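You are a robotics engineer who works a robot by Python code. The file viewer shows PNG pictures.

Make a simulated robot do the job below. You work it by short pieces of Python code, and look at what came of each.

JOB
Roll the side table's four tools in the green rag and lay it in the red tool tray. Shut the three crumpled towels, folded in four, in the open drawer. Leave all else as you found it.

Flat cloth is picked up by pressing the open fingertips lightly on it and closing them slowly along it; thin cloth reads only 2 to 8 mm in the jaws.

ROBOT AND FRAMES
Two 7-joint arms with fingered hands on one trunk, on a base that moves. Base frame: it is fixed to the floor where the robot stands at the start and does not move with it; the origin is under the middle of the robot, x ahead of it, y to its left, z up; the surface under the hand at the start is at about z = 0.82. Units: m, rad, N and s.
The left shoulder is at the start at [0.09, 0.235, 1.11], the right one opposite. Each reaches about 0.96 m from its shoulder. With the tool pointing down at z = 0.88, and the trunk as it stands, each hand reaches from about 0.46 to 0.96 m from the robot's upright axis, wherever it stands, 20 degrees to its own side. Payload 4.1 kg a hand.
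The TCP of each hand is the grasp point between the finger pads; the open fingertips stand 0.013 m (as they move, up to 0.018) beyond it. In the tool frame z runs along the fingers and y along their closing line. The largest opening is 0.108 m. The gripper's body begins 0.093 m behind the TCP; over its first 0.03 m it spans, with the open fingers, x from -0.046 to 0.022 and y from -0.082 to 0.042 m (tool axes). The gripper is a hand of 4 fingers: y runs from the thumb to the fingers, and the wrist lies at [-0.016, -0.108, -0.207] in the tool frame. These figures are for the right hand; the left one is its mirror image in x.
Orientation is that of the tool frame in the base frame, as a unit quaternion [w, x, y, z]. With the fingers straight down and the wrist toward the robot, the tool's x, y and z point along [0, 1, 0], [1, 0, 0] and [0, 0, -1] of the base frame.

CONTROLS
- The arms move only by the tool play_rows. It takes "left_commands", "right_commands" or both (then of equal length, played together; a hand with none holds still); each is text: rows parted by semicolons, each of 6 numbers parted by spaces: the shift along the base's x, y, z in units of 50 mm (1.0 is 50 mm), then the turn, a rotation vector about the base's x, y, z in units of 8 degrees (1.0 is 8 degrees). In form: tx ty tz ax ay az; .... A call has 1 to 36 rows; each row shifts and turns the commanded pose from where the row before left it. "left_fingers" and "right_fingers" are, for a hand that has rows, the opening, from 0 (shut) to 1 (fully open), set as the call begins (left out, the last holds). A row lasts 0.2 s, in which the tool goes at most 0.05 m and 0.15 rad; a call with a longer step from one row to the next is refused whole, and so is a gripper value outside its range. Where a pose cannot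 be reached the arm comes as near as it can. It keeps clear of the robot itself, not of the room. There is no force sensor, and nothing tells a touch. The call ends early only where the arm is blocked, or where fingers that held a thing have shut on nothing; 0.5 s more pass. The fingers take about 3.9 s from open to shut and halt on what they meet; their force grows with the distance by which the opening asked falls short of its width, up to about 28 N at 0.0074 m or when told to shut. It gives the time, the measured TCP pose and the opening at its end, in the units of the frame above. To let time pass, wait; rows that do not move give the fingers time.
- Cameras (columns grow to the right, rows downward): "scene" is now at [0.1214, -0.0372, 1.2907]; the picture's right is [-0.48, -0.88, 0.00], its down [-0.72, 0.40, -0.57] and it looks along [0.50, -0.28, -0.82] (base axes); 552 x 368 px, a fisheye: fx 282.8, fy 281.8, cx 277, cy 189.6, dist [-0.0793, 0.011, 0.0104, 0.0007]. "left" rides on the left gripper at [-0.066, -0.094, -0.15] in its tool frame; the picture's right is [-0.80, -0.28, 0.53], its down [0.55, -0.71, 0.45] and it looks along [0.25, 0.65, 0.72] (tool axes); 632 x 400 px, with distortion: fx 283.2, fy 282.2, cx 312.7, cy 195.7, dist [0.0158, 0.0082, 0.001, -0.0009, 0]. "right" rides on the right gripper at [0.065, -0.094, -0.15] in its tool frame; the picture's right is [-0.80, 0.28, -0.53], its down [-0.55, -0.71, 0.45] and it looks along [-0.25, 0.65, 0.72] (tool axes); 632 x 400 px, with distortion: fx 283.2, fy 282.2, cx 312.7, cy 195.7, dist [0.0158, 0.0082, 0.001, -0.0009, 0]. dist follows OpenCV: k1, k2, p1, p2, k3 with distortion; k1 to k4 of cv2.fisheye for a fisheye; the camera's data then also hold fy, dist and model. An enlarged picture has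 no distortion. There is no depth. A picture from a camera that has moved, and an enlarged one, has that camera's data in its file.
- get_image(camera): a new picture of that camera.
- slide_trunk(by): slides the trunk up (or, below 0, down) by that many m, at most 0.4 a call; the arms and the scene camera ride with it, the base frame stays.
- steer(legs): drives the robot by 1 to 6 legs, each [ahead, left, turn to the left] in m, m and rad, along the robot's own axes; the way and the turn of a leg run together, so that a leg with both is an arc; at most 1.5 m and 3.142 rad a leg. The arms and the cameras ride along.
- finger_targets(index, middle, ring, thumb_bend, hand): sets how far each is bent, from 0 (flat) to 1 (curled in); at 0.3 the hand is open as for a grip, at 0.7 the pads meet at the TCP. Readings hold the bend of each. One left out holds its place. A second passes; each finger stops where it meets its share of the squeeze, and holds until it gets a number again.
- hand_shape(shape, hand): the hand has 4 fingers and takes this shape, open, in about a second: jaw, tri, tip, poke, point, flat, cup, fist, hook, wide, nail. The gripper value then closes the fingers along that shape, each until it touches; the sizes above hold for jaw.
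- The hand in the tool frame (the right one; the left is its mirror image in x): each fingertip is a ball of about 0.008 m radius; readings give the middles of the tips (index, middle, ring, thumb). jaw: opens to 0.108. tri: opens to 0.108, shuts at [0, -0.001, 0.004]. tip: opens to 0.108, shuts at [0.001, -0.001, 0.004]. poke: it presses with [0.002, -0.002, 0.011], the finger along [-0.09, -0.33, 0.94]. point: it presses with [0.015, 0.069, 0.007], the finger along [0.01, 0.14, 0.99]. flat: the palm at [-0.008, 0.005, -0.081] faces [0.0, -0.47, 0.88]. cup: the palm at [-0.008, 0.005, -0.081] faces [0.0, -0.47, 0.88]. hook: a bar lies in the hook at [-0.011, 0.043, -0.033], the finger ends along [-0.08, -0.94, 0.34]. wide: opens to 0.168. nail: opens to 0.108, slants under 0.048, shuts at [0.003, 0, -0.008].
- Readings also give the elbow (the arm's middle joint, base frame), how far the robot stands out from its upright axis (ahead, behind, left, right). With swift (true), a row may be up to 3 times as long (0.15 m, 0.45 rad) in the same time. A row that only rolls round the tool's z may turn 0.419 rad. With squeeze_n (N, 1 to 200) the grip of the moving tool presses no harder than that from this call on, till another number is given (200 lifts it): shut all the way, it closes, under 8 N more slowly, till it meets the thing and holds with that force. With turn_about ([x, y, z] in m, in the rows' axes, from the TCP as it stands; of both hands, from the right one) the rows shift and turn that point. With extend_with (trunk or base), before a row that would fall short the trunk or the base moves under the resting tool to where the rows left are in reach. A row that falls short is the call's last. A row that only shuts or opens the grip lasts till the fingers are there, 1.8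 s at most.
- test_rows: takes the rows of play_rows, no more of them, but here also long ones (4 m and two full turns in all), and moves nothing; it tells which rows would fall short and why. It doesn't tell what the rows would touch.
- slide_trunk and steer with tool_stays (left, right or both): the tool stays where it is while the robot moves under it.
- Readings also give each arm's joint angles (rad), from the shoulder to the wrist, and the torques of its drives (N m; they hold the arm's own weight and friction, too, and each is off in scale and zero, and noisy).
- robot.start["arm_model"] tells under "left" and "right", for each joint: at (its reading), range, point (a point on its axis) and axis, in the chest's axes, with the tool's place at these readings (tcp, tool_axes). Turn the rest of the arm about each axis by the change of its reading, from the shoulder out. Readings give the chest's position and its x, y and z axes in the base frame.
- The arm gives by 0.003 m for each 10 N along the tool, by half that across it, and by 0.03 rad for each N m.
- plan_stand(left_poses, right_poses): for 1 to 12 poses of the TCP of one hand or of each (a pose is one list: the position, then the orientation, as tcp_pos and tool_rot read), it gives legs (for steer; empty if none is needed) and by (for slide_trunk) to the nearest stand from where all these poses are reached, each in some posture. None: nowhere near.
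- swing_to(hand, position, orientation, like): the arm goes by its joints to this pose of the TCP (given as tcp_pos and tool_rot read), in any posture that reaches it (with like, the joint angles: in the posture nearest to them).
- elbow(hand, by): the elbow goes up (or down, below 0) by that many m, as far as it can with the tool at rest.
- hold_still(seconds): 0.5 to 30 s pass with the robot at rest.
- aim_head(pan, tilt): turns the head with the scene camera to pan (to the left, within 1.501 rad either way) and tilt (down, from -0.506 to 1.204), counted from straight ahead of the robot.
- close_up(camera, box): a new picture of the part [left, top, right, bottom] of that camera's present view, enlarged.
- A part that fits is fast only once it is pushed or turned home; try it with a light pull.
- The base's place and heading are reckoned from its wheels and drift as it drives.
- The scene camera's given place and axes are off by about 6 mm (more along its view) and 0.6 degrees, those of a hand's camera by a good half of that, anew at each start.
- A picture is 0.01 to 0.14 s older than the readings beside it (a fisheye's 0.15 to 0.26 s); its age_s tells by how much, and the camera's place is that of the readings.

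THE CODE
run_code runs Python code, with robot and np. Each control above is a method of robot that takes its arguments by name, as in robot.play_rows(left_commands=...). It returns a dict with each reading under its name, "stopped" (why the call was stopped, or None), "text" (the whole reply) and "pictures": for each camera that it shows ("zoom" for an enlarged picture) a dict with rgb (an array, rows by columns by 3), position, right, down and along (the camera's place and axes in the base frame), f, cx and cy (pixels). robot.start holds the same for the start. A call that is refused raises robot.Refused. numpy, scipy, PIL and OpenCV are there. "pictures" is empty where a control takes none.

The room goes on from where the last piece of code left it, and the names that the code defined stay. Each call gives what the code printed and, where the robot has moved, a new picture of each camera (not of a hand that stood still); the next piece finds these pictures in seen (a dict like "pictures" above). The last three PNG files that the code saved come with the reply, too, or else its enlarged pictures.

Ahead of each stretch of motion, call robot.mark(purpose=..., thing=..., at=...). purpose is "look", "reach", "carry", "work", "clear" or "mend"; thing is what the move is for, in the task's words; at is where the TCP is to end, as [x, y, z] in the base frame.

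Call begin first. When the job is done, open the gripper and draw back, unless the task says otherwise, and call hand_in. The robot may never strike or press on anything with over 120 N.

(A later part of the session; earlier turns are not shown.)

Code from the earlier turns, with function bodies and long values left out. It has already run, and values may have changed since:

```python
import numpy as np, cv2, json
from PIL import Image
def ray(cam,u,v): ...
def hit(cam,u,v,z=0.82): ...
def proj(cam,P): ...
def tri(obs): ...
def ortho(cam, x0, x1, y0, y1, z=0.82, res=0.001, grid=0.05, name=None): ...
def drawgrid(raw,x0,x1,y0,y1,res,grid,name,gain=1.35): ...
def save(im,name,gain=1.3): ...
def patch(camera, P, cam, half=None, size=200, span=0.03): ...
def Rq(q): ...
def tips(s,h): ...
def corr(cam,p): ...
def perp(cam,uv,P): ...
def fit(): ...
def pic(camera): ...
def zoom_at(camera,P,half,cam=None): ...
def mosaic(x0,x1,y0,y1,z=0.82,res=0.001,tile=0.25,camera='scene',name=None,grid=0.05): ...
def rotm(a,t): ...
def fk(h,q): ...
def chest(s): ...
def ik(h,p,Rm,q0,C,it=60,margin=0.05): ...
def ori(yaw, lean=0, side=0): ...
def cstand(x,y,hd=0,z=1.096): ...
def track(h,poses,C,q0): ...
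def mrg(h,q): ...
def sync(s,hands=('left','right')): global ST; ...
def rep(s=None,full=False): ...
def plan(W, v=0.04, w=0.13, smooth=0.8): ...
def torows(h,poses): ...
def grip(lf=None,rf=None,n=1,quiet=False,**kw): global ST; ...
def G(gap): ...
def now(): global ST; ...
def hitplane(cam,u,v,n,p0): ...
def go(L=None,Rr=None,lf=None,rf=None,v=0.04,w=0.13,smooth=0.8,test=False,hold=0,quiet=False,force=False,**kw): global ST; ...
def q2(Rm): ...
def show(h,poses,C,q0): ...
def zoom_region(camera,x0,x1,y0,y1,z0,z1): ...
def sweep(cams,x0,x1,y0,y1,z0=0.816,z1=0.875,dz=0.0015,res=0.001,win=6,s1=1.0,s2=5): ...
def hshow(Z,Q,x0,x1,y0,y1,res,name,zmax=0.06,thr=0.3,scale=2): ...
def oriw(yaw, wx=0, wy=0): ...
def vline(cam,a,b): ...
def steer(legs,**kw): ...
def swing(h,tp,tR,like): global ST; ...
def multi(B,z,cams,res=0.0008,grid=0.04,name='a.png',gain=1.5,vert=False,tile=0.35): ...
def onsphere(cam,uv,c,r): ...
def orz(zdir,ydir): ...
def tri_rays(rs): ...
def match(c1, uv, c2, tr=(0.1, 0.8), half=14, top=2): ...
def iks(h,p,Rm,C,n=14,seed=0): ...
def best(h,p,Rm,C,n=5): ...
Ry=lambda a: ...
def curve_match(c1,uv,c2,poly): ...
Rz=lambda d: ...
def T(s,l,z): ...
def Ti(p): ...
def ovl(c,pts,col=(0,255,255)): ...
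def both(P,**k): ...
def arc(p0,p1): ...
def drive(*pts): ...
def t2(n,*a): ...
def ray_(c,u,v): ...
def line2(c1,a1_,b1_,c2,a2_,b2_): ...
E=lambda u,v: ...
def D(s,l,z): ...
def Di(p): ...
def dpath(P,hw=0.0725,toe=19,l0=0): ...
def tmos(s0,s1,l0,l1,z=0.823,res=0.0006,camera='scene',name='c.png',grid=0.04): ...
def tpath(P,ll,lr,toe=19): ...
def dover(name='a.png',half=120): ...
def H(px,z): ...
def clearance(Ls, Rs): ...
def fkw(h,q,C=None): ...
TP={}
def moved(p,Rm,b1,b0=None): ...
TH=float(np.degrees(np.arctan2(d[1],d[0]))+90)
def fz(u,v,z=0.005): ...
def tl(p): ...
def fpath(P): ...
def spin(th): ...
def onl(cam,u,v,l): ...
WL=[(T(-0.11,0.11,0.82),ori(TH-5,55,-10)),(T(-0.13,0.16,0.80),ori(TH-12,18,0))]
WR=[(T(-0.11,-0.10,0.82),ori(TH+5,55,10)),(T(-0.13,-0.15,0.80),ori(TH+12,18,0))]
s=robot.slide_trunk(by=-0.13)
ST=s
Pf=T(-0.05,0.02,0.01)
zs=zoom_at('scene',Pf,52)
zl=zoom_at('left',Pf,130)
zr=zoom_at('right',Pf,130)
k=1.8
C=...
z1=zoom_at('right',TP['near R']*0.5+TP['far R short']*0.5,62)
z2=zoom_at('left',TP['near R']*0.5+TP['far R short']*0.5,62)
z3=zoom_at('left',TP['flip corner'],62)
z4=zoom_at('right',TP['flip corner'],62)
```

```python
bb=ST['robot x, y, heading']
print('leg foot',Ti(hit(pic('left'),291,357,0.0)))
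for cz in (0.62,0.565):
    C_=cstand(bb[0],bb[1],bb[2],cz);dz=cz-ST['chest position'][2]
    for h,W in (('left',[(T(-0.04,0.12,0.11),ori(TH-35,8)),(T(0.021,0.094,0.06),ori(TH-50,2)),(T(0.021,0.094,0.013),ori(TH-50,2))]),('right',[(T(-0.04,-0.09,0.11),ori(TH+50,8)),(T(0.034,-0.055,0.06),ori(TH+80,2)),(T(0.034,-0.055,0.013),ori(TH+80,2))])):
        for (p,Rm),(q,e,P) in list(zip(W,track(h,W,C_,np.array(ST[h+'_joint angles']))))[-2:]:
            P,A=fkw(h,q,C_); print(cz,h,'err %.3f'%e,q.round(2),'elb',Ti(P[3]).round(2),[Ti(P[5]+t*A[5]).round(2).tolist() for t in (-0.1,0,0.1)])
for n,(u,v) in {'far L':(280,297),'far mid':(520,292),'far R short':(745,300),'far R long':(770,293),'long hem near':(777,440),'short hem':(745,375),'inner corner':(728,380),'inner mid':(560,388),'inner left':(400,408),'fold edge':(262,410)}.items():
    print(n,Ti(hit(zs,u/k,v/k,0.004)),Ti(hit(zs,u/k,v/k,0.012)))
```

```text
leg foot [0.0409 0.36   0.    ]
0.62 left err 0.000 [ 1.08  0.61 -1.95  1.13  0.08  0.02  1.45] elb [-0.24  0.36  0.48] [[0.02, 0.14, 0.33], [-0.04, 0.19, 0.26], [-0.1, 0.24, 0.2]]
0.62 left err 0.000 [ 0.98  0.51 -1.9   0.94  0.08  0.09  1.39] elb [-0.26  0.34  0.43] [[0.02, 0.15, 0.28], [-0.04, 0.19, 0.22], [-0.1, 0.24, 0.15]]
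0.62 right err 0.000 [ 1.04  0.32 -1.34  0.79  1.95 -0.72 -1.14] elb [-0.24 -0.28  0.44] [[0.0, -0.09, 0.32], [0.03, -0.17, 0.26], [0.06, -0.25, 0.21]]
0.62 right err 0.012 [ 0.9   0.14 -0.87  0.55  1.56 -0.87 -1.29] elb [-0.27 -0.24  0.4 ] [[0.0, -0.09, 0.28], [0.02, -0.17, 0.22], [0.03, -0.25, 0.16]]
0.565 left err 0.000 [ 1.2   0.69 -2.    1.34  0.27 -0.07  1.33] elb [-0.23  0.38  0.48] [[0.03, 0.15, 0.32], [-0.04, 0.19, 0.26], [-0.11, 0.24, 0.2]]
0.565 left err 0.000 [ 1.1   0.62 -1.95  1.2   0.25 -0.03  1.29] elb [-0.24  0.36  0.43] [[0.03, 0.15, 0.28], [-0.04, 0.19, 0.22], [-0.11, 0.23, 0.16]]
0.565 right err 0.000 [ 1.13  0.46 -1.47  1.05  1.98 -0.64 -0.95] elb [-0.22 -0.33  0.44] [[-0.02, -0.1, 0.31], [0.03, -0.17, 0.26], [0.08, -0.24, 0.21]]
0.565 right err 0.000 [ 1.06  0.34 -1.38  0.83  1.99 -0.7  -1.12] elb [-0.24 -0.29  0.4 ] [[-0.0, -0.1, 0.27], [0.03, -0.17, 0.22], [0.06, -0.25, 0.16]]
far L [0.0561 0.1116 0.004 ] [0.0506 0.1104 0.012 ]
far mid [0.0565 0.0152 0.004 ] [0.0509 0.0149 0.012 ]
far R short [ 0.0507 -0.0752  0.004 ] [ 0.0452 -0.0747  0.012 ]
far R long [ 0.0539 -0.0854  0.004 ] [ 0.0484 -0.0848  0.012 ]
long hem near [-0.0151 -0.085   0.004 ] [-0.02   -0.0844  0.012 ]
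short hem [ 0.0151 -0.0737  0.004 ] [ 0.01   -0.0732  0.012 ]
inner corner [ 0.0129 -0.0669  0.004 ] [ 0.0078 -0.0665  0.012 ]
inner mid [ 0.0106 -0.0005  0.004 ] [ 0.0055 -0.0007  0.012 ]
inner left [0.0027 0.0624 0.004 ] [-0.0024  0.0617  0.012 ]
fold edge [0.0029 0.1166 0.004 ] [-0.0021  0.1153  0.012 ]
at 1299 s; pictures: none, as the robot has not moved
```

```python
robot.mark(purpose='mend',thing='black towel',at=T(0.022,0.094,0.013).tolist())
s=robot.slide_trunk(by=-0.12);sync(s,['left','right']);ST=s
RpL=ori(TH-52,2);RpR=ori(TH+70,2)
WL=[(T(-0.04,0.122,0.115),ori(TH-35,8)),(T(0.022,0.096,0.055),RpL)]
WR=[(T(-0.04,-0.095,0.115),ori(TH+45,8)),(T(0.032,-0.058,0.055),RpR)]
go(WL,WR,lf=G(0.034),rf=G(0.034),v=0.025,w=0.12)
zs=zoom_at('scene',T(0.02,0.015,0.01),46);save(cv2.resize(zs['rgb'],None,fx=1.6,fy=1.6,interpolation=cv2.INTER_CUBIC),'a.png',1.8)
zl=zoom_at('left',T(0.03,0.09,0.01),90);zr=zoom_at('right',T(0.03,-0.06,0.01),90);save([zl,zr],'b.png',2.2)
for h in ('left','right'): print([Ti(p) for p in tips(ST,h)])
```

```text
l [0.3053, -0.049, 0.0547] err [-0.0, -0.5, -0.3] 0.3deg gap 0.0338 q [1.21, 0.69, -2.02, 1.31, 0.24, -0.01, 1.34] elb [0.08, 0.25, 0.48]
r [0.3002, -0.2033, 0.0548] err [0.0, -0.6, -0.2] 0.4deg gap 0.0331 q [1.04, 0.51, -1.4, 1.2, 1.6, -0.56, -0.53] elb [-0.0, -0.47, 0.41]
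t 1303.6 stopped None base [-0.3852, -0.0869, -0.111] chest z 0.5649
[array([0.0313, 0.0709, 0.05  ]), array([0.045 , 0.0826, 0.0512]), array([0.0597, 0.0928, 0.0552]), array([0.0081, 0.1173, 0.051 ])]
[array([ 0.0323, -0.0324,  0.0511]), array([ 0.0503, -0.0387,  0.0513]), array([ 0.0659, -0.0442,  0.0545]), array([ 0.0251, -0.0829,  0.0507])]
at 1304 s; pictures: scene, right, left, a.png, b.png
```

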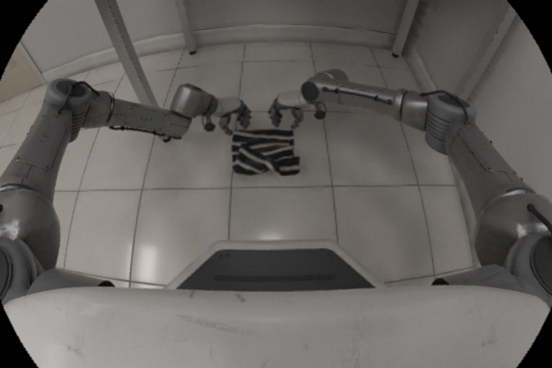

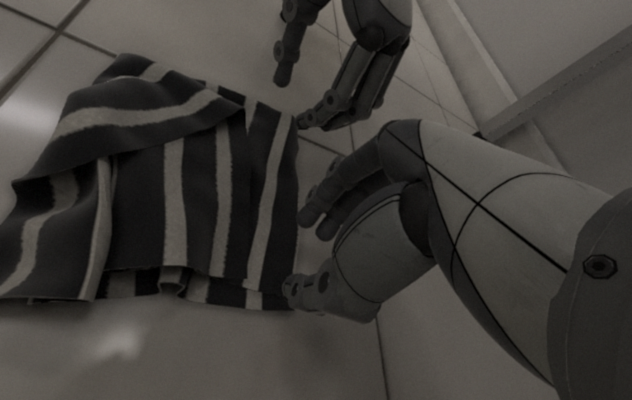

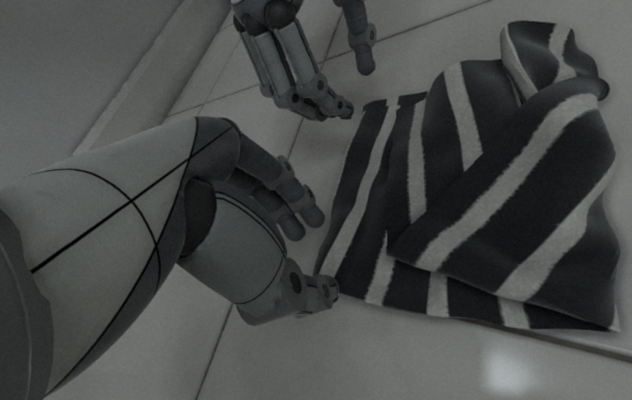

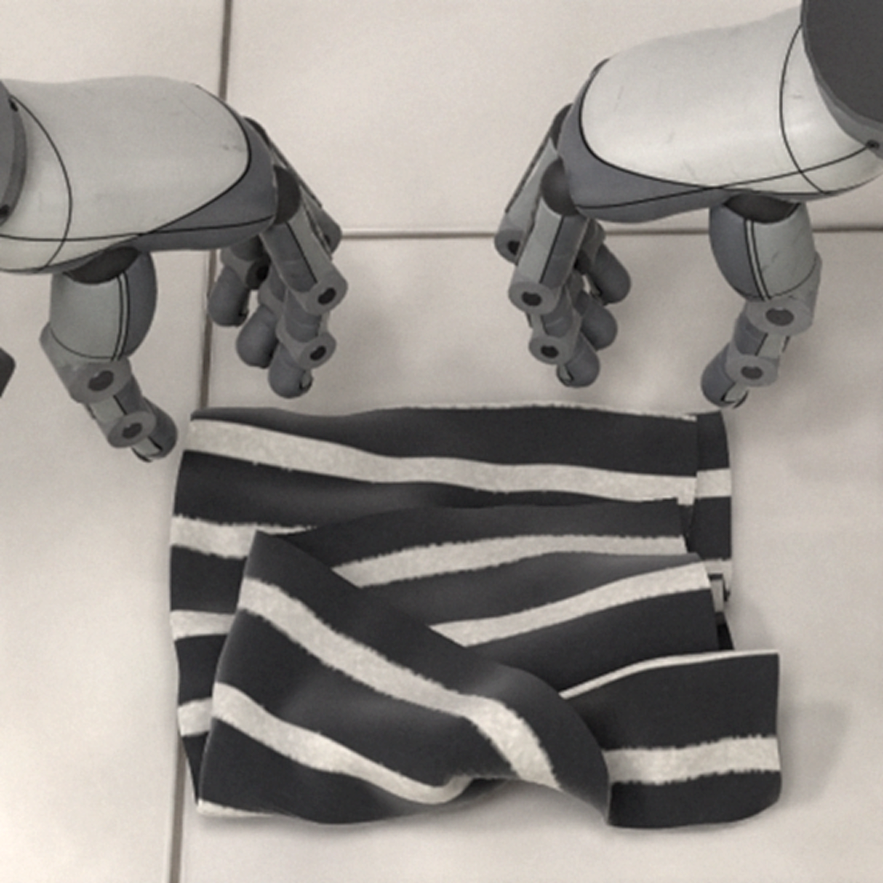

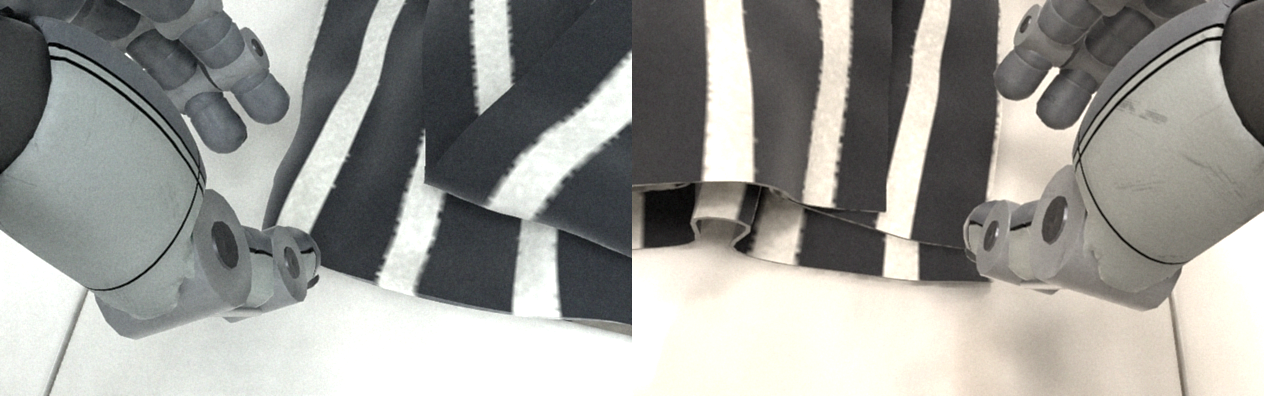

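```python
for n,(u,v) in {'long corner':(357,283),'long hem s1':(270,279),'short hem s1':(262,236),'short hem near corner':(330,246),'inner corner':(254,211),'far edge':(365,100)}.items(): print('R',n,Ti(hit(zr,u,v,0.003)),Ti(hit(zr,u,v,0.008)))
for n,(u,v) in {'far edge near corner':(265,222),'far edge':(300,110),'fold s2':(395,292),'fold':(325,268),'flip corner':(425,183),'inner edge':(426,60)}.items(): print('L',n,Ti(hit(zl,u,v,0.004)),Ti(hit(zl,u,v,0.012)))
im=np.clip(cv2.resize(zs['rgb'],None,fx=1.6,fy=1.6,interpolation=cv2.INTER_CUBIC)*1.8,0,255).astype(np.uint8)
for h in ('left','right'):
    for p in tips(ST,h):
        u,v=proj(zs,[p[0],p[1],0.004])[0]*1.6;cv2.circle(im,(int(u),int(v)),4,(255,0,0),-1)
        u,v=proj(zs,p)[0]*1.6;cv2.circle(im,(int(u),int(v)),3,(0,255,0),-1)
Image.fromarray(im).save('a.png')
```

```text
R long corner [ 0.0497 -0.0837  0.003 ] [ 0.0469 -0.0849  0.008 ]
R long hem s1 [ 0.0178 -0.0851  0.003 ] [ 0.0158 -0.0863  0.008 ]
R short hem s1 [ 0.0139 -0.0721  0.003 ] [ 0.0119 -0.0735  0.008 ]
R short hem near corner [ 0.0389 -0.0725  0.003 ] [ 0.0363 -0.0739  0.008 ]
R inner corner [ 0.0103 -0.0643  0.003 ] [ 0.0085 -0.066   0.008 ]
R far edge [ 0.0529 -0.0125  0.003 ] [ 0.05   -0.0155  0.008 ]
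L far edge near corner [0.0537 0.1    0.004 ] [0.0478 0.1013 0.012 ]
L far edge [0.0519 0.0531 0.004 ] [0.0461 0.0563 0.012 ]
L fold s2 [-0.0033  0.1137  0.004 ] [-0.0069  0.1144  0.012 ]
L fold [0.0235 0.1114 0.004 ] [0.0189 0.1123 0.012 ]
L flip corner [-0.0065  0.077   0.004 ] [-0.0099  0.0793  0.012 ]
L inner edge [0.002  0.0301 0.004 ] [-0.0018  0.0343  0.012 ]
at 1304 s; pictures: a.png
```

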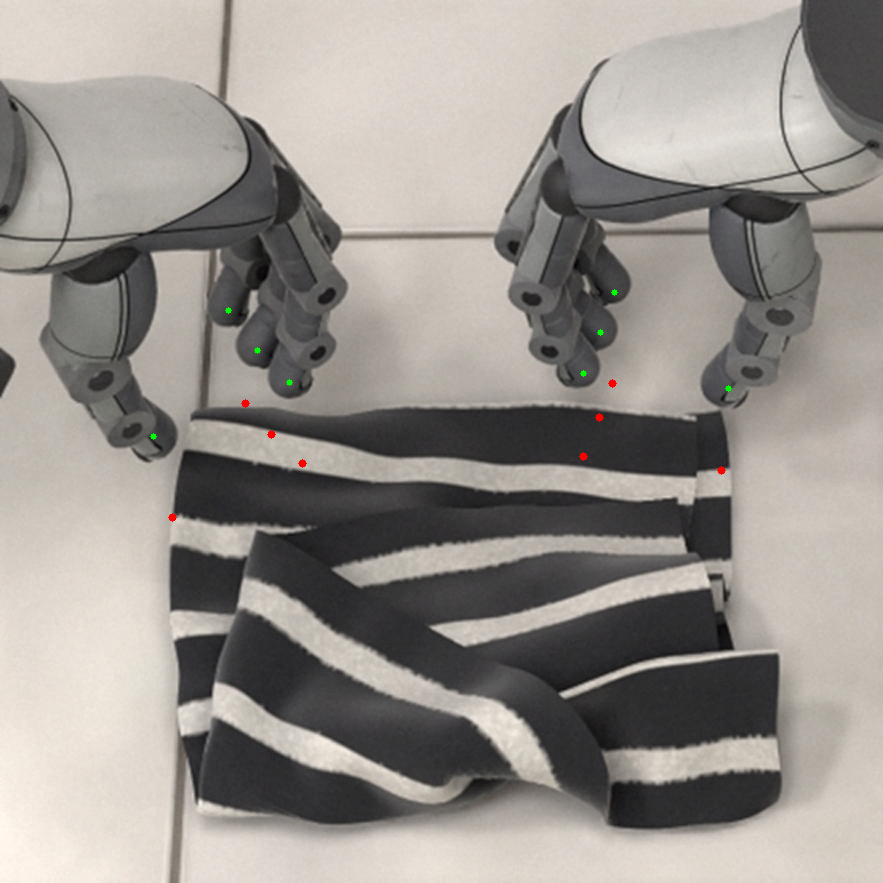

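```python
RpL=ori(TH-54,4);RpR=ori(TH+70,3)
pL=T(0.023,0.090,0.0135);pR=T(0.0305,-0.0555,0.0125)
go([(pL+[0,0,0.015],RpL),(pL,RpL)],[(pR+[0,0,0.015],RpR),(pR,RpR)],v=0.008)
for h in ('left','right'): print([Ti(p) for p in tips(ST,h)])
zs=zoom_at('scene',T(0.02,0.015,0.01),40);save(cv2.resize(zs['rgb'],None,fx=1.6,fy=1.6,interpolation=cv2.INTER_CUBIC),'a.png',1.8)
zl=zoom_at('left',T(0.03,0.09,0.01),80);zr=zoom_at('right',T(0.03,-0.06,0.01),80);save([zl,zr],'b.png',2.2)
```

```text
l [0.3056, -0.0548, 0.0153] err [-0.1, -0.3, 1.8] 0.6deg gap 0.0342 q [1.09, 0.62, -1.94, 1.16, 0.22, 0.05, 1.26] elb [0.07, 0.24, 0.43]
r [0.2994, -0.2001, 0.0152] err [0.5, -0.0, 2.7] 0.4deg gap 0.0338 q [0.99, 0.43, -1.34, 1.06, 1.65, -0.56, -0.68] elb [-0.01, -0.45, 0.38]
t 1305.6 stopped None base [-0.3852, -0.0869, -0.111] chest z 0.5651
[array([0.0294, 0.0647, 0.0127]), array([0.0455, 0.0762, 0.0126]), array([0.0605, 0.086 , 0.0166]), array([0.0096, 0.1118, 0.0108])]
[array([ 0.0313, -0.0293,  0.0118]), array([ 0.0492, -0.0356,  0.012 ]), array([ 0.0648, -0.0411,  0.0152]), array([ 0.0236, -0.0808,  0.0108])]
at 1306 s; pictures: scene, right, left, a.png, b.png
```

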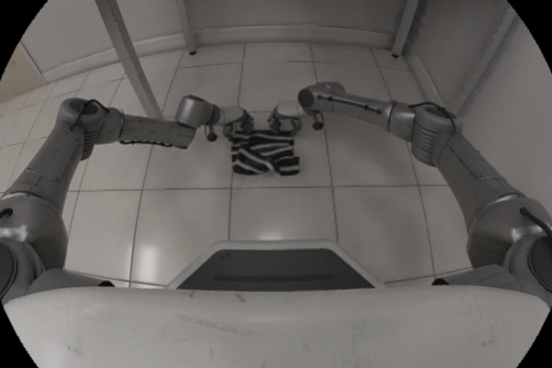

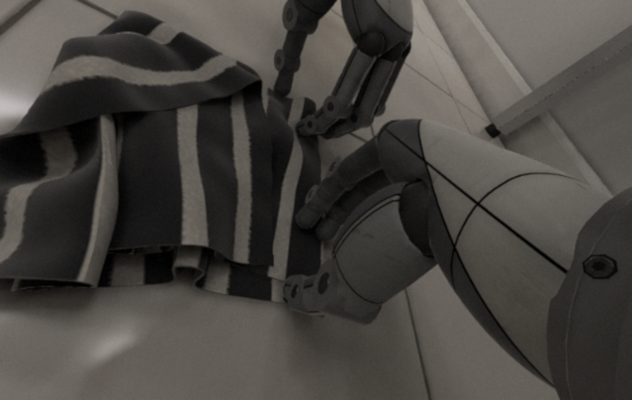

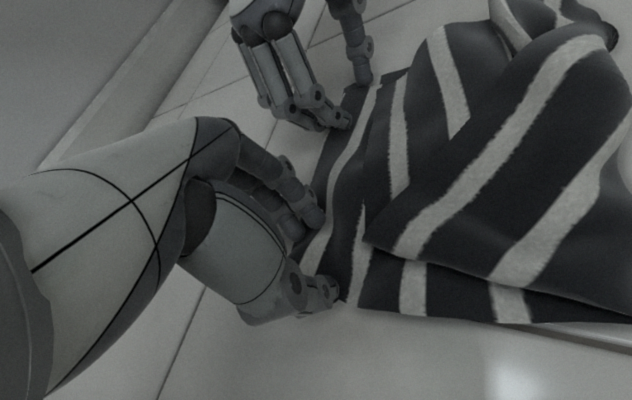

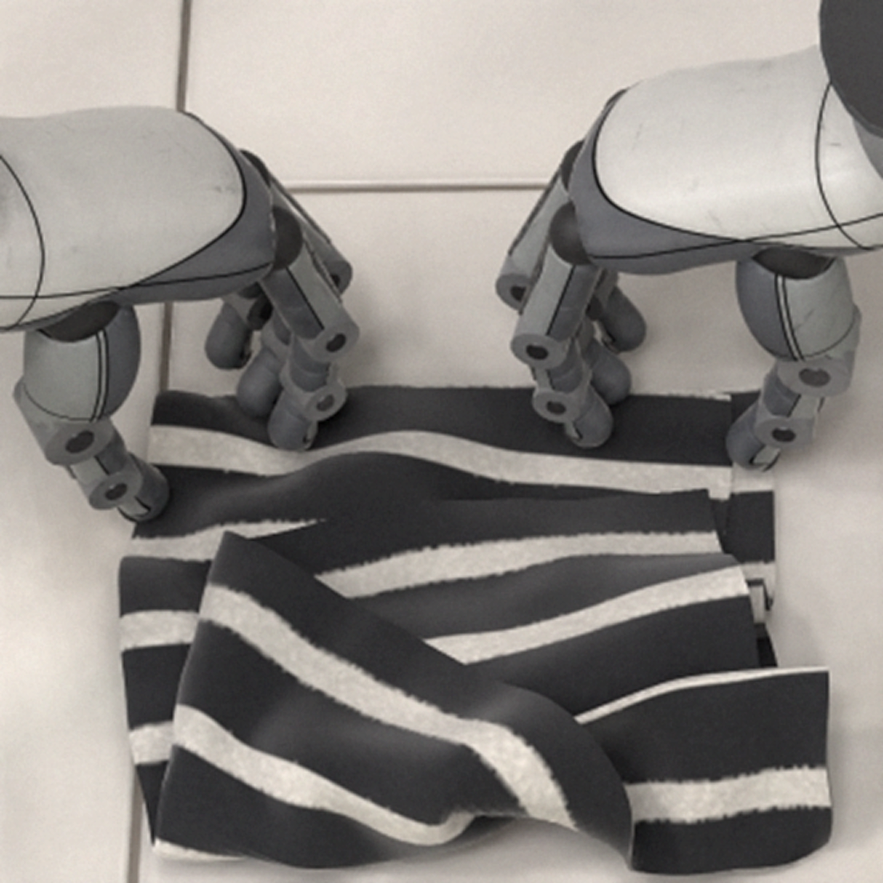

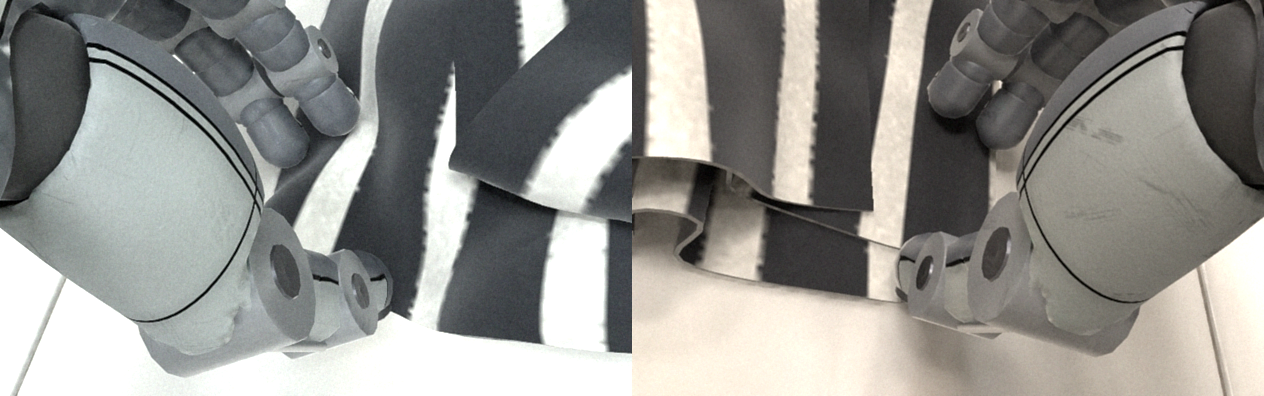

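```python
def ydir(Rm): d=Rm[:,1].copy();d[2]=0;return d/np.linalg.norm(d)
pL2=pL+0.014*ydir(RpL);pR2=pR+0.015*ydir(RpR)
go([(pL2,RpL)],[(pR2,RpR)],lf=0,rf=0,v=0.0025,squeeze_n=13,hold=4,smooth=0)
print(ST['left_fingertips'],ST['right_fingertips'])
zs=zoom_at('scene',T(0.02,0.015,0.01),40);save(cv2.resize(zs['rgb'],None,fx=1.6,fy=1.6,interpolation=cv2.INTER_CUBIC),'a.png',1.8)
zl=zoom_at('left',T(0.03,0.08,0.01),70);zr=zoom_at('right',T(0.03,-0.045,0.01),70);save([zl,zr],'b.png',2.2)
```

```text
l [0.3129, -0.0673, 0.0143] err [0.1, -0.7, 0.8] 0.3deg gap 0.0008 q [1.1, 0.59, -1.96, 1.11, 0.24, 0.08, 1.26] elb [0.07, 0.23, 0.43]
r [0.3064, -0.1873, 0.0143] err [1.0, -0.8, 1.8] 0.3deg gap 0.0 q [1.0, 0.38, -1.33, 1.0, 1.66, -0.57, -0.7] elb [-0.0, -0.43, 0.38]
t 1308.0 stopped None base [-0.3852, -0.0869, -0.111] chest z 0.5648
[[-0.0075, 0.0005, 0.0038], [0.0107, 0.0019, 0.0035], [0.028, -0.0001, 0.0008], [0.0007, -0.0143, 0.0021]] [[0.0084, -0.003, 0.0023], [-0.0095, 0.0004, 0.003], [-0.0278, -0.0007, -0.0001], [-0.0004, -0.0165, 0.004]]
at 1308 s; pictures: scene, right, left, a.png, b.png
```

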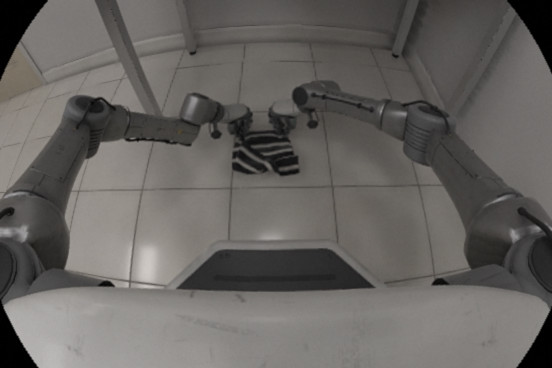

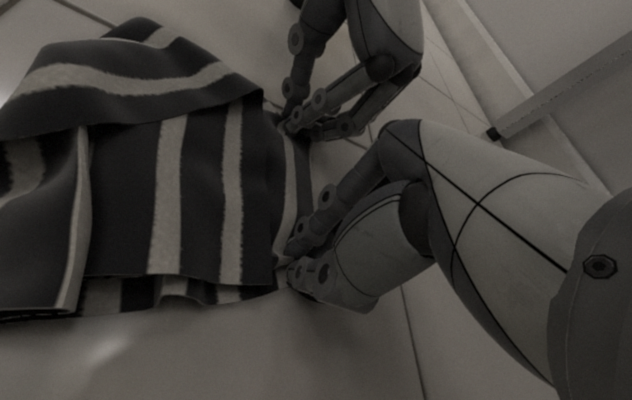

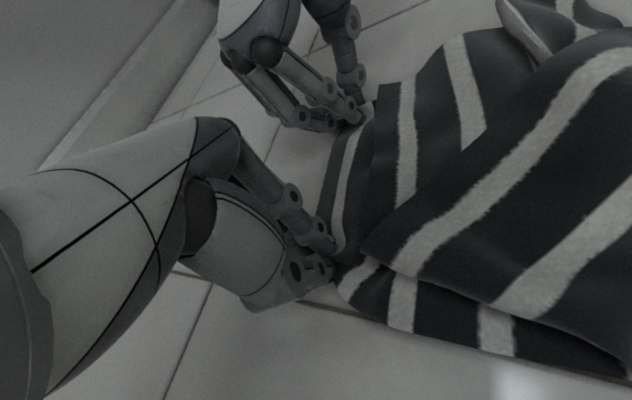

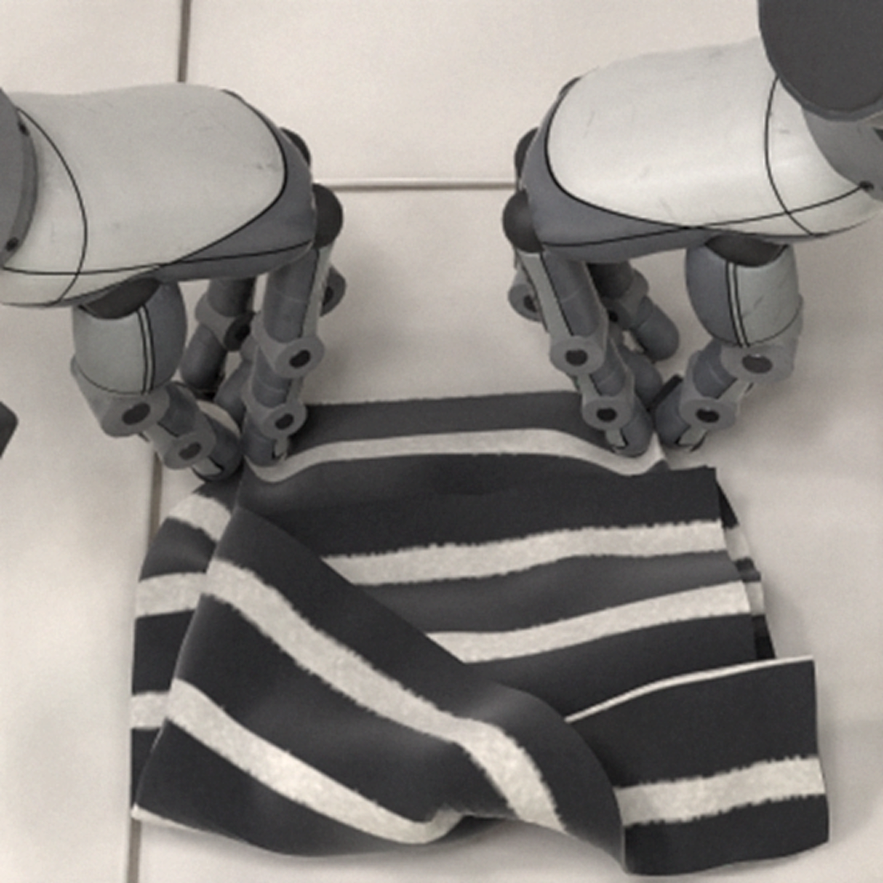

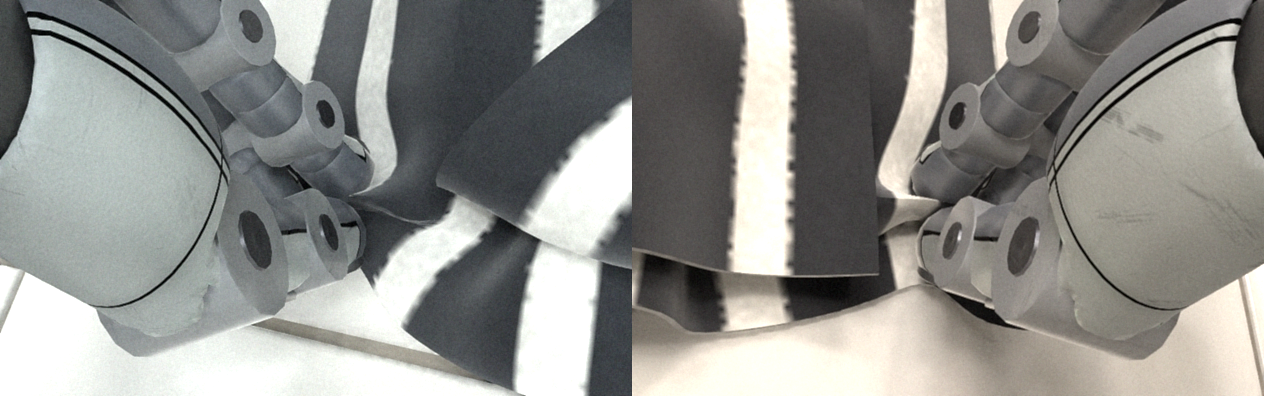

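```python
robot.mark(purpose='mend',thing='black towel',at=T(-0.13,0.08,0.33).tolist())
tl_=Ti(pL2);tr_=Ti(pR2);print(tl_,tr_)
def lp(ds,z,dl=0.0): return (T(tl_[0]+ds,tl_[1]+dl,z),RpL),(T(tr_[0]+ds,tr_[1]+dl,z),RpR)
W=[lp(-0.002,0.04),lp(-0.02,0.11),lp(-0.06,0.2)]
go([w[0] for w in W],[w[1] for w in W],v=0.018)
zs=zoom_at('scene',T(-0.04,0.015,0.1),62);save(cv2.resize(zs['rgb'],None,fx=1.6,fy=1.6,interpolation=cv2.INTER_CUBIC),'a.png',1.8)
zl=zoom_at('left',T(-0.03,0.05,0.14),150);zr=zoom_at('right',T(-0.03,-0.03,0.14),150);save([zl,zr],'b.png',2.2)
```

```text
[0.0312 0.0787 0.0135] [ 0.0356 -0.0414  0.0125]
l [0.2544, -0.0611, 0.1995] err [1.3, -0.4, -0.5] 0.3deg gap 0.0 q [1.49, 0.91, -2.09, 1.8, 0.27, -0.17, 1.4] elb [0.08, 0.3, 0.6]
r [0.246, -0.1811, 0.1992] err [0.3, -0.5, -0.8] 0.1deg gap 0.0 q [1.16, 0.76, -1.41, 1.76, 1.28, -0.63, 0.04] elb [-0.01, -0.55, 0.49]
t 1312.0 stopped None base [-0.3852, -0.0869, -0.111] chest z 0.5639
at 1312 s; pictures: scene, right, left, a.png, b.png
```

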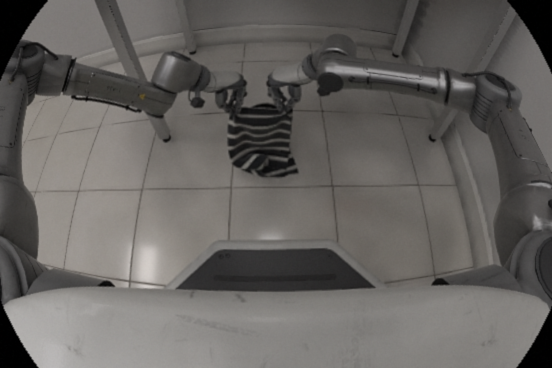

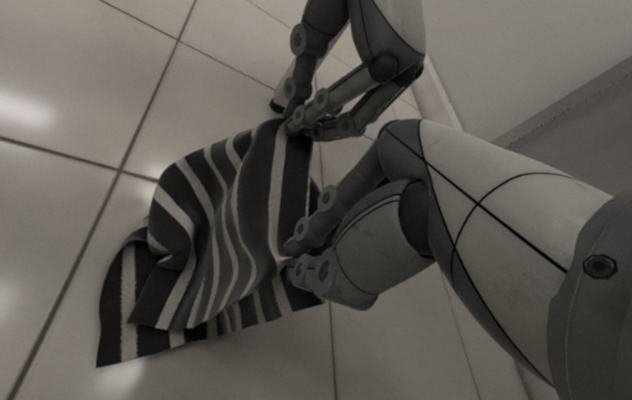

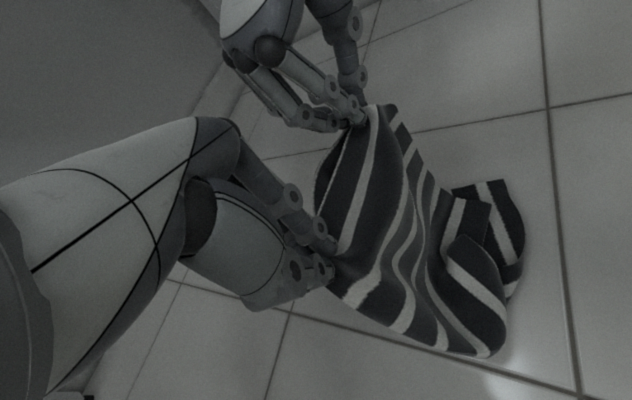

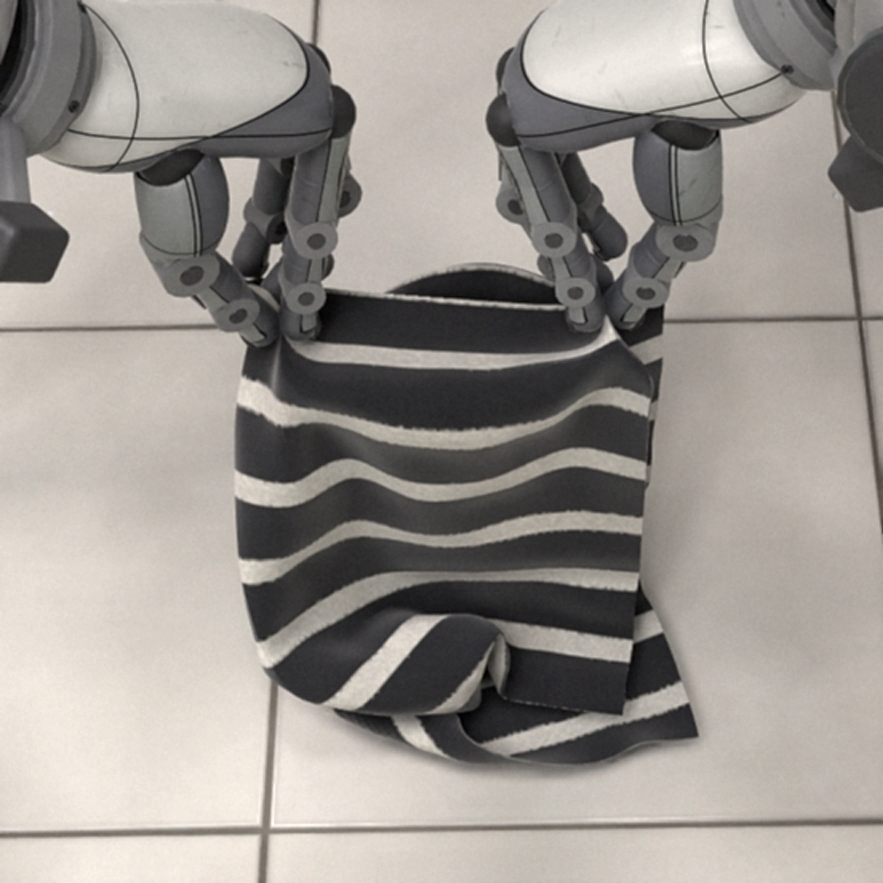

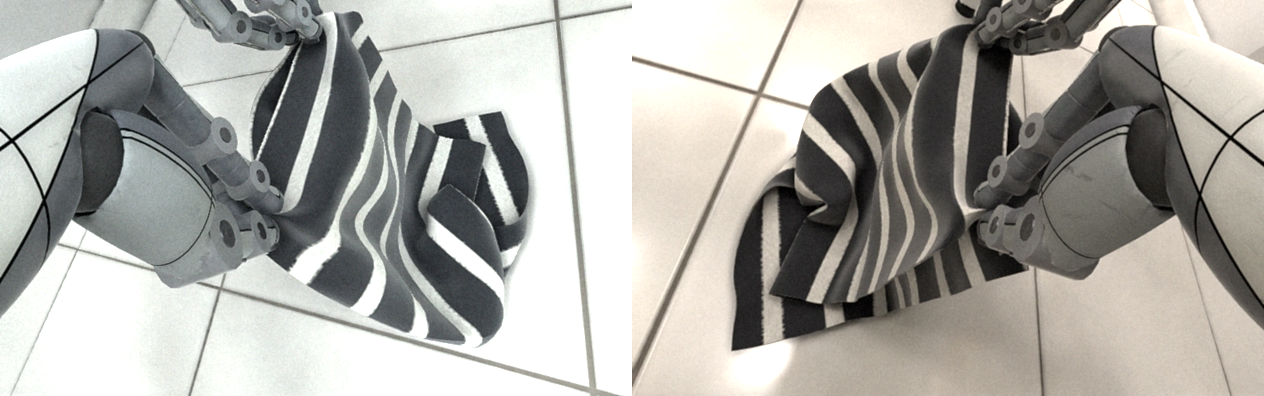

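```python
print(Ti(tri([(zr,396,270),(zl,358,13)])[0]),tri([(zr,396,270),(zl,358,13)])[1],Ti(ST['right_tcp_pos']))
pr=np.array(ST['right_tcp_pos'])
z1=zoom_at('right',pr+[0,0,-0.01],60);z2=zoom_at('left',pr+[0,0,-0.01],50);save([z1,z2],'b.png',2.4)
save(zoom_at('scene',pr+[0,0.02,-0.01],22),'a.png',2.0)
```

```text
[-0.0339 -0.071   0.1885] [0.0222, 0.0222] [-0.024  -0.0418  0.1992]
at 1312 s; pictures: b.png, a.png
```

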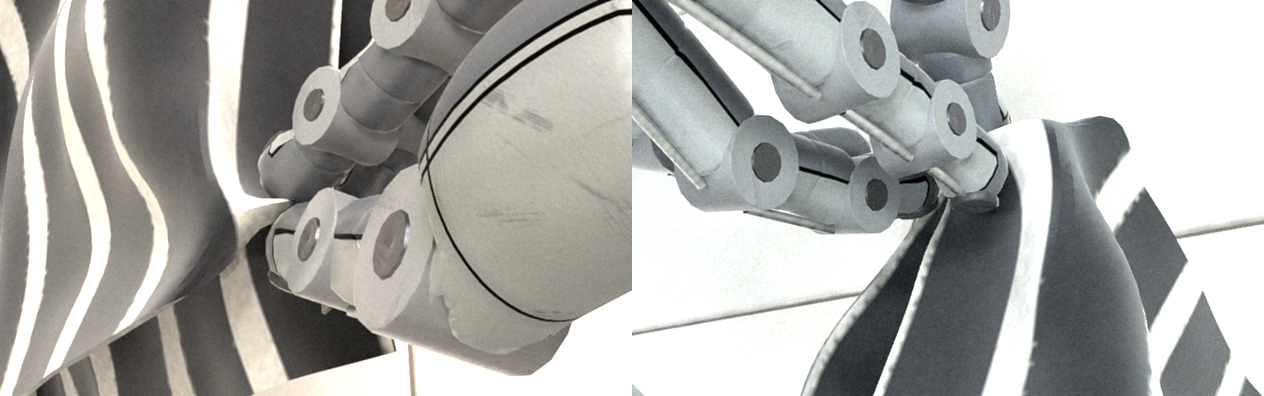

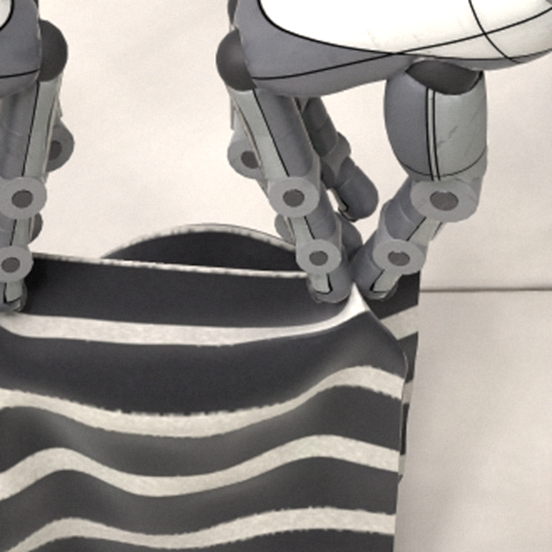

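```python
z3=zoom_at('scene',pr+[0,0.02,-0.01],22)
for n,a,b in (('stripe1 hem',(417,322),(278,379)),('stripe2 hem',(409,415),(185,396))):
    p,e=tri([(z3,*a),(z1,*b)]);print(n,Ti(p),e)
arc_s=[(105,258),(150,237),(210,225),(255,231),(292,245)]
for uv in ((175,380),(200,320),(240,280),(280,235),(300,212)):
    p,e,q=curve_match(z2,uv,z3,arc_s);print('top arc',Ti(p),e,q)
print(Ti(pr),[Ti(p) for p in tips(ST,'right')])
```

```text
stripe1 hem [-0.0185 -0.0713  0.1613] [0.0011, 0.0011]
stripe2 hem [-0.0207 -0.0683  0.1145] [0.0039, 0.0039]
top arc [-0.0026  0.0056  0.193 ] [0.0, 0.0] [202. 227.]
top arc [-0.023   0.0086  0.213 ] [0.0, 0.0] [191. 229.]
top arc [-0.0494  0.0221  0.237 ] [0.0, 0.0] [145. 239.]
top arc [-0.065   0.0276  0.249 ] [0.0, 0.0] [127. 248.]
top arc [-0.0712  0.029   0.254 ] [0.0, 0.0] [119. 251.]
[-0.024  -0.0418  0.1992] [array([-0.0338, -0.0405,  0.1961]), array([-0.0147, -0.0451,  0.1941]), array([ 0.0019, -0.052 ,  0.1992]), array([-0.0288, -0.0561,  0.1954])]
at 1312 s; pictures: 2943_zoom.png
```

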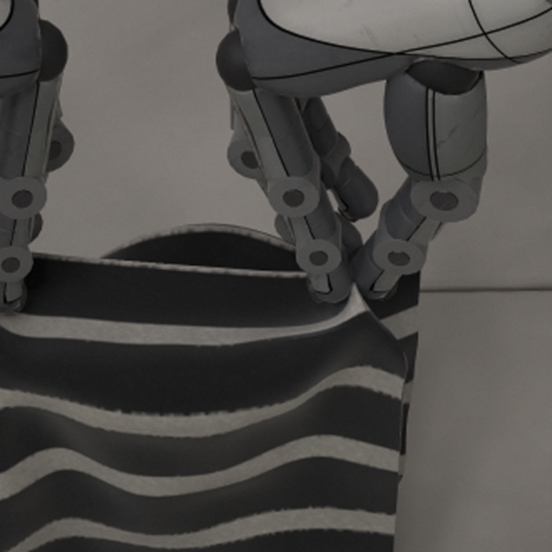

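```python
W=[lp(-0.11,0.29),lp(-0.165,0.385)]
go([w[0] for w in W],[w[1] for w in W],v=0.02,hold=2)
print(ST['stands out'],ST['left_fingertips'],ST['right_fingertips'])
zs=zoom_at('scene',T(-0.13,0.015,0.27),85);save(cv2.resize(zs['rgb'],None,fx=1.6,fy=1.6,interpolation=cv2.INTER_CUBIC),'a.png',1.8)
zl=zoom_at('left',T(-0.13,0.03,0.3),170);zr=zoom_at('right',T(-0.13,-0.01,0.3),170);save([zl,zr],'b.png',2.2)
```

```text
l [0.1497, -0.0506, 0.3842] err [1.1, -0.2, -0.8] 0.3deg gap 0.0 q [2.07, 1.13, -2.37, 2.31, 0.38, -0.24, 1.53] elb [0.0, 0.32, 0.78]
r [0.1417, -0.1709, 0.3846] err [0.5, -0.6, -0.4] 0.3deg gap 0.0 q [1.36, 1.01, -1.27, 2.26, 1.31, -0.83, 0.41] elb [-0.04, -0.6, 0.6]
t 1315.5 stopped None base [-0.3852, -0.0869, -0.111] chest z 0.565
[0.59, 0.29, 0.53, 0.54] [[-0.0093, -0.0016, 0.003], [0.0093, 0.001, 0.0038], [0.028, -0.0001, 0.0008], [-0.0009, -0.0143, 0.0028]] [[0.0096, -0.0023, 0.003], [-0.0099, -0.0002, 0.0051], [-0.0278, -0.0007, -0.0001], [-0.0004, -0.0152, 0.003]]
at 1316 s; pictures: scene, right, left, a.png, b.png
```

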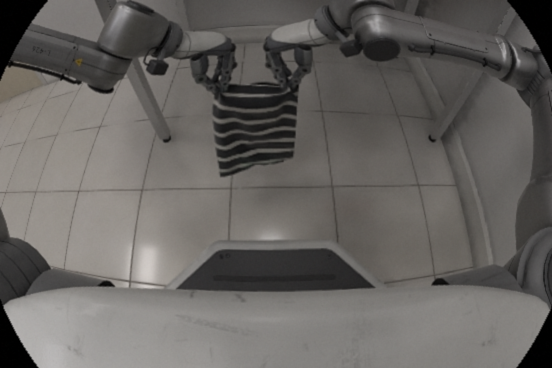

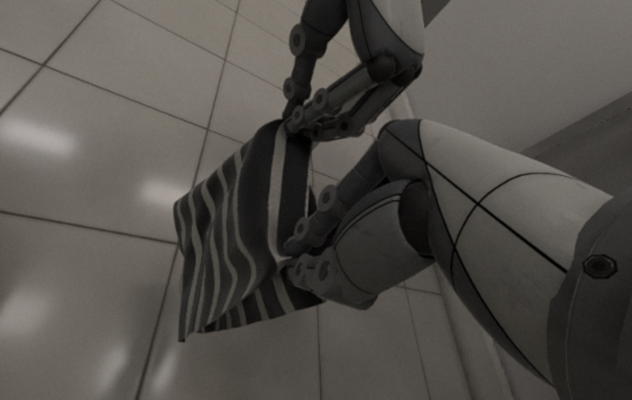

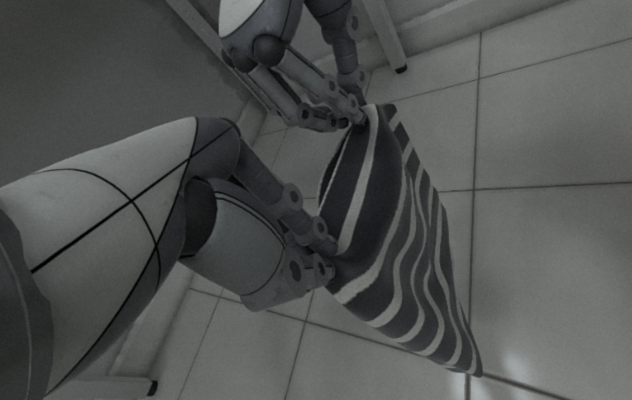

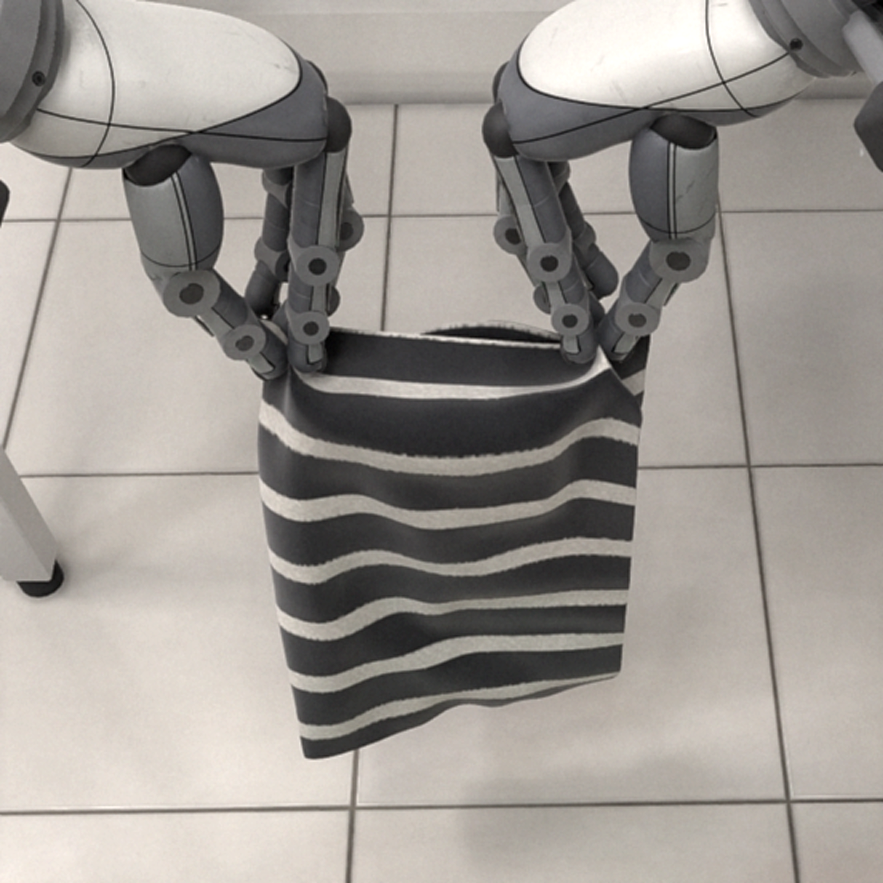

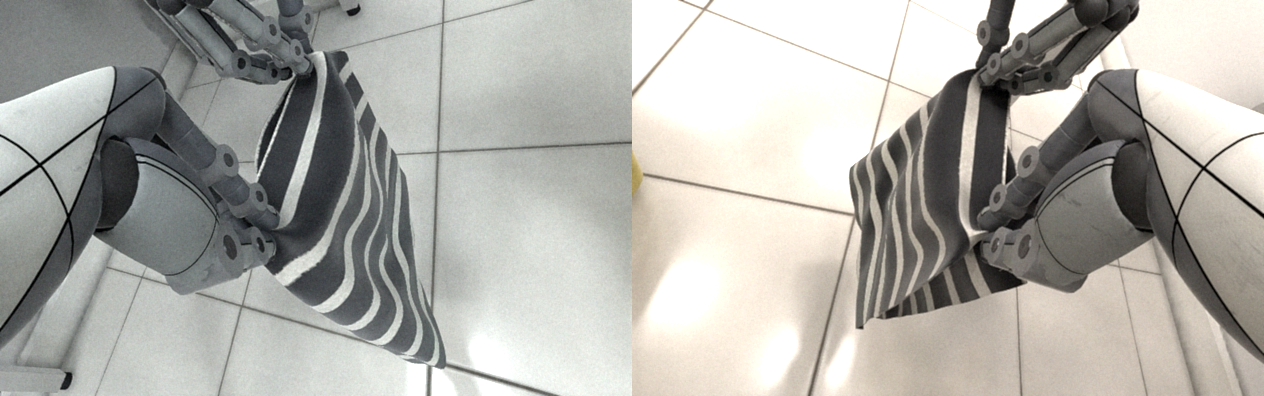

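```python
robot.mark(purpose='mend',thing='black towel',at=T(0.2,0.08,0.84).tolist())
s=robot.slide_trunk(by=0.4);sync(s,['left','right']);ST=s
s=robot.slide_trunk(by=0.25);sync(s,['left','right']);ST=s
s=robot.aim_head(pan=0.0,tilt=0.7);ST=s;rep()
print(Ti(ST['left_tcp_pos']),Ti(ST['right_tcp_pos']))
def lq(s_,z,dl=0.0): return (T(s_-0.002,tl_[1]+dl,z),RpL),(T(s_+0.002,tr_[1]+dl,z),RpR)
PW=[(-0.03,1.03),(0.05,1.005),(0.12,0.955),(0.17,0.90),(0.20,0.855),(0.208,0.838)]
W=[lq(*p) for p in PW]
show('left',[w[0] for w in W],chest(ST),np.array(ST['left_joint angles']));show('right',[w[1] for w in W],chest(ST),np.array(ST['right_joint angles']))
go([w[0] for w in W],[w[1] for w in W],v=0.02,test=True)
zs=zoom_at('scene',T(-0.13,0.015,0.92),85);save(zs,'a.png',1.8)
```

```text
l [0.1509, -0.0506, 1.0341] err [-0.1, -0.1, 0.4] 0.0deg gap 0.0 q [2.07, 1.13, -2.37, 2.31, 0.37, -0.24, 1.53] elb [0.0, 0.32, 1.43]
r [0.1425, -0.1707, 1.0347] err [0.1, 0.1, 0.5] 0.0deg gap 0.0 q [1.36, 1.01, -1.28, 2.27, 1.3, -0.83, 0.41] elb [-0.04, -0.6, 1.25]
t 1326.3 stopped None base [-0.3852, -0.0869, -0.111] chest z 1.2147
[-0.1315  0.0787  1.0341] [-0.128  -0.0416  1.0347]
l [ 0.25 -0.06  1.03] err 0.000 [ 2.05  0.98 -2.39  1.98  0.52 -0.01  1.45] elb [0.03 0.27 1.43]
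l [ 0.33 -0.07  1.  ] err 0.000 [ 1.97  0.82 -2.43  1.67  0.58  0.17  1.44] elb [0.07 0.23 1.4 ]
l [ 0.4  -0.08  0.96] err 0.000 [ 1.81  0.66 -2.46  1.3   0.58  0.35  1.48] elb [0.1  0.18 1.34]
l [ 0.45 -0.08  0.9 ] err 0.000 [ 1.62  0.5  -2.47  0.88  0.53  0.53  1.59] elb [0.12 0.15 1.25]
l [ 0.48 -0.08  0.86] err 0.008 [ 1.33  0.29 -2.43  0.17  0.33  0.85  1.81] elb [0.1  0.11 1.11]
l [ 0.49 -0.08  0.84] err 0.018 [ 1.33  0.35 -2.19  0.32  0.11  0.72  1.78] elb [0.1  0.12 1.12]
r [ 0.24 -0.18  1.03] err 0.000 [ 1.41  0.9  -1.29  1.9   1.55 -0.81  0.07] elb [-0.01 -0.56  1.25]
r [ 0.32 -0.19  1.  ] err 0.000 [ 1.41  0.75 -1.26  1.55  1.7  -0.85 -0.21] elb [ 0.02 -0.52  1.23]
r [ 0.39 -0.2   0.96] err 0.000 [ 1.37  0.55 -1.21  1.11  1.8  -0.91 -0.53] elb [ 0.04 -0.45  1.19]
r [ 0.44 -0.2   0.9 ] err 0.008 [ 1.33  0.23 -0.81  0.52  1.58 -1.09 -0.91] elb [ 0.06 -0.35  1.15]
r [ 0.47 -0.2   0.86] err 0.088 [ 1.21  0.2  -0.51  0.48  1.21 -1.06 -0.88] elb [ 0.05 -0.36  1.11]
r [ 0.48 -0.2   0.84] err 0.047 [ 1.29  0.21 -0.92  0.47  1.65 -0.92 -0.98] elb [ 0.05 -0.34  1.13]
23 rows: left hand would fall short: row 22 (row 22: the arm is stretched; short by 0.009 m and 0.0 rad; the last pose is in reach with the trunk moved by -0.05 m; with extend_with the robot looks for a place from which the rows are in reach)
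right hand would fall short: row 19, 20, 21, 22 (row 19: the arm is stretched; short by 0.019 m and 0.0 rad; no clear posture reaches the last pose from here; it does with the base 0.1 m ahead and 0.0 to the left and the trunk moved by -0.15; with extend_with the robot looks for a place from which the rows are in reach)
at 1326 s; pictures: scene, right, left, a.png
```

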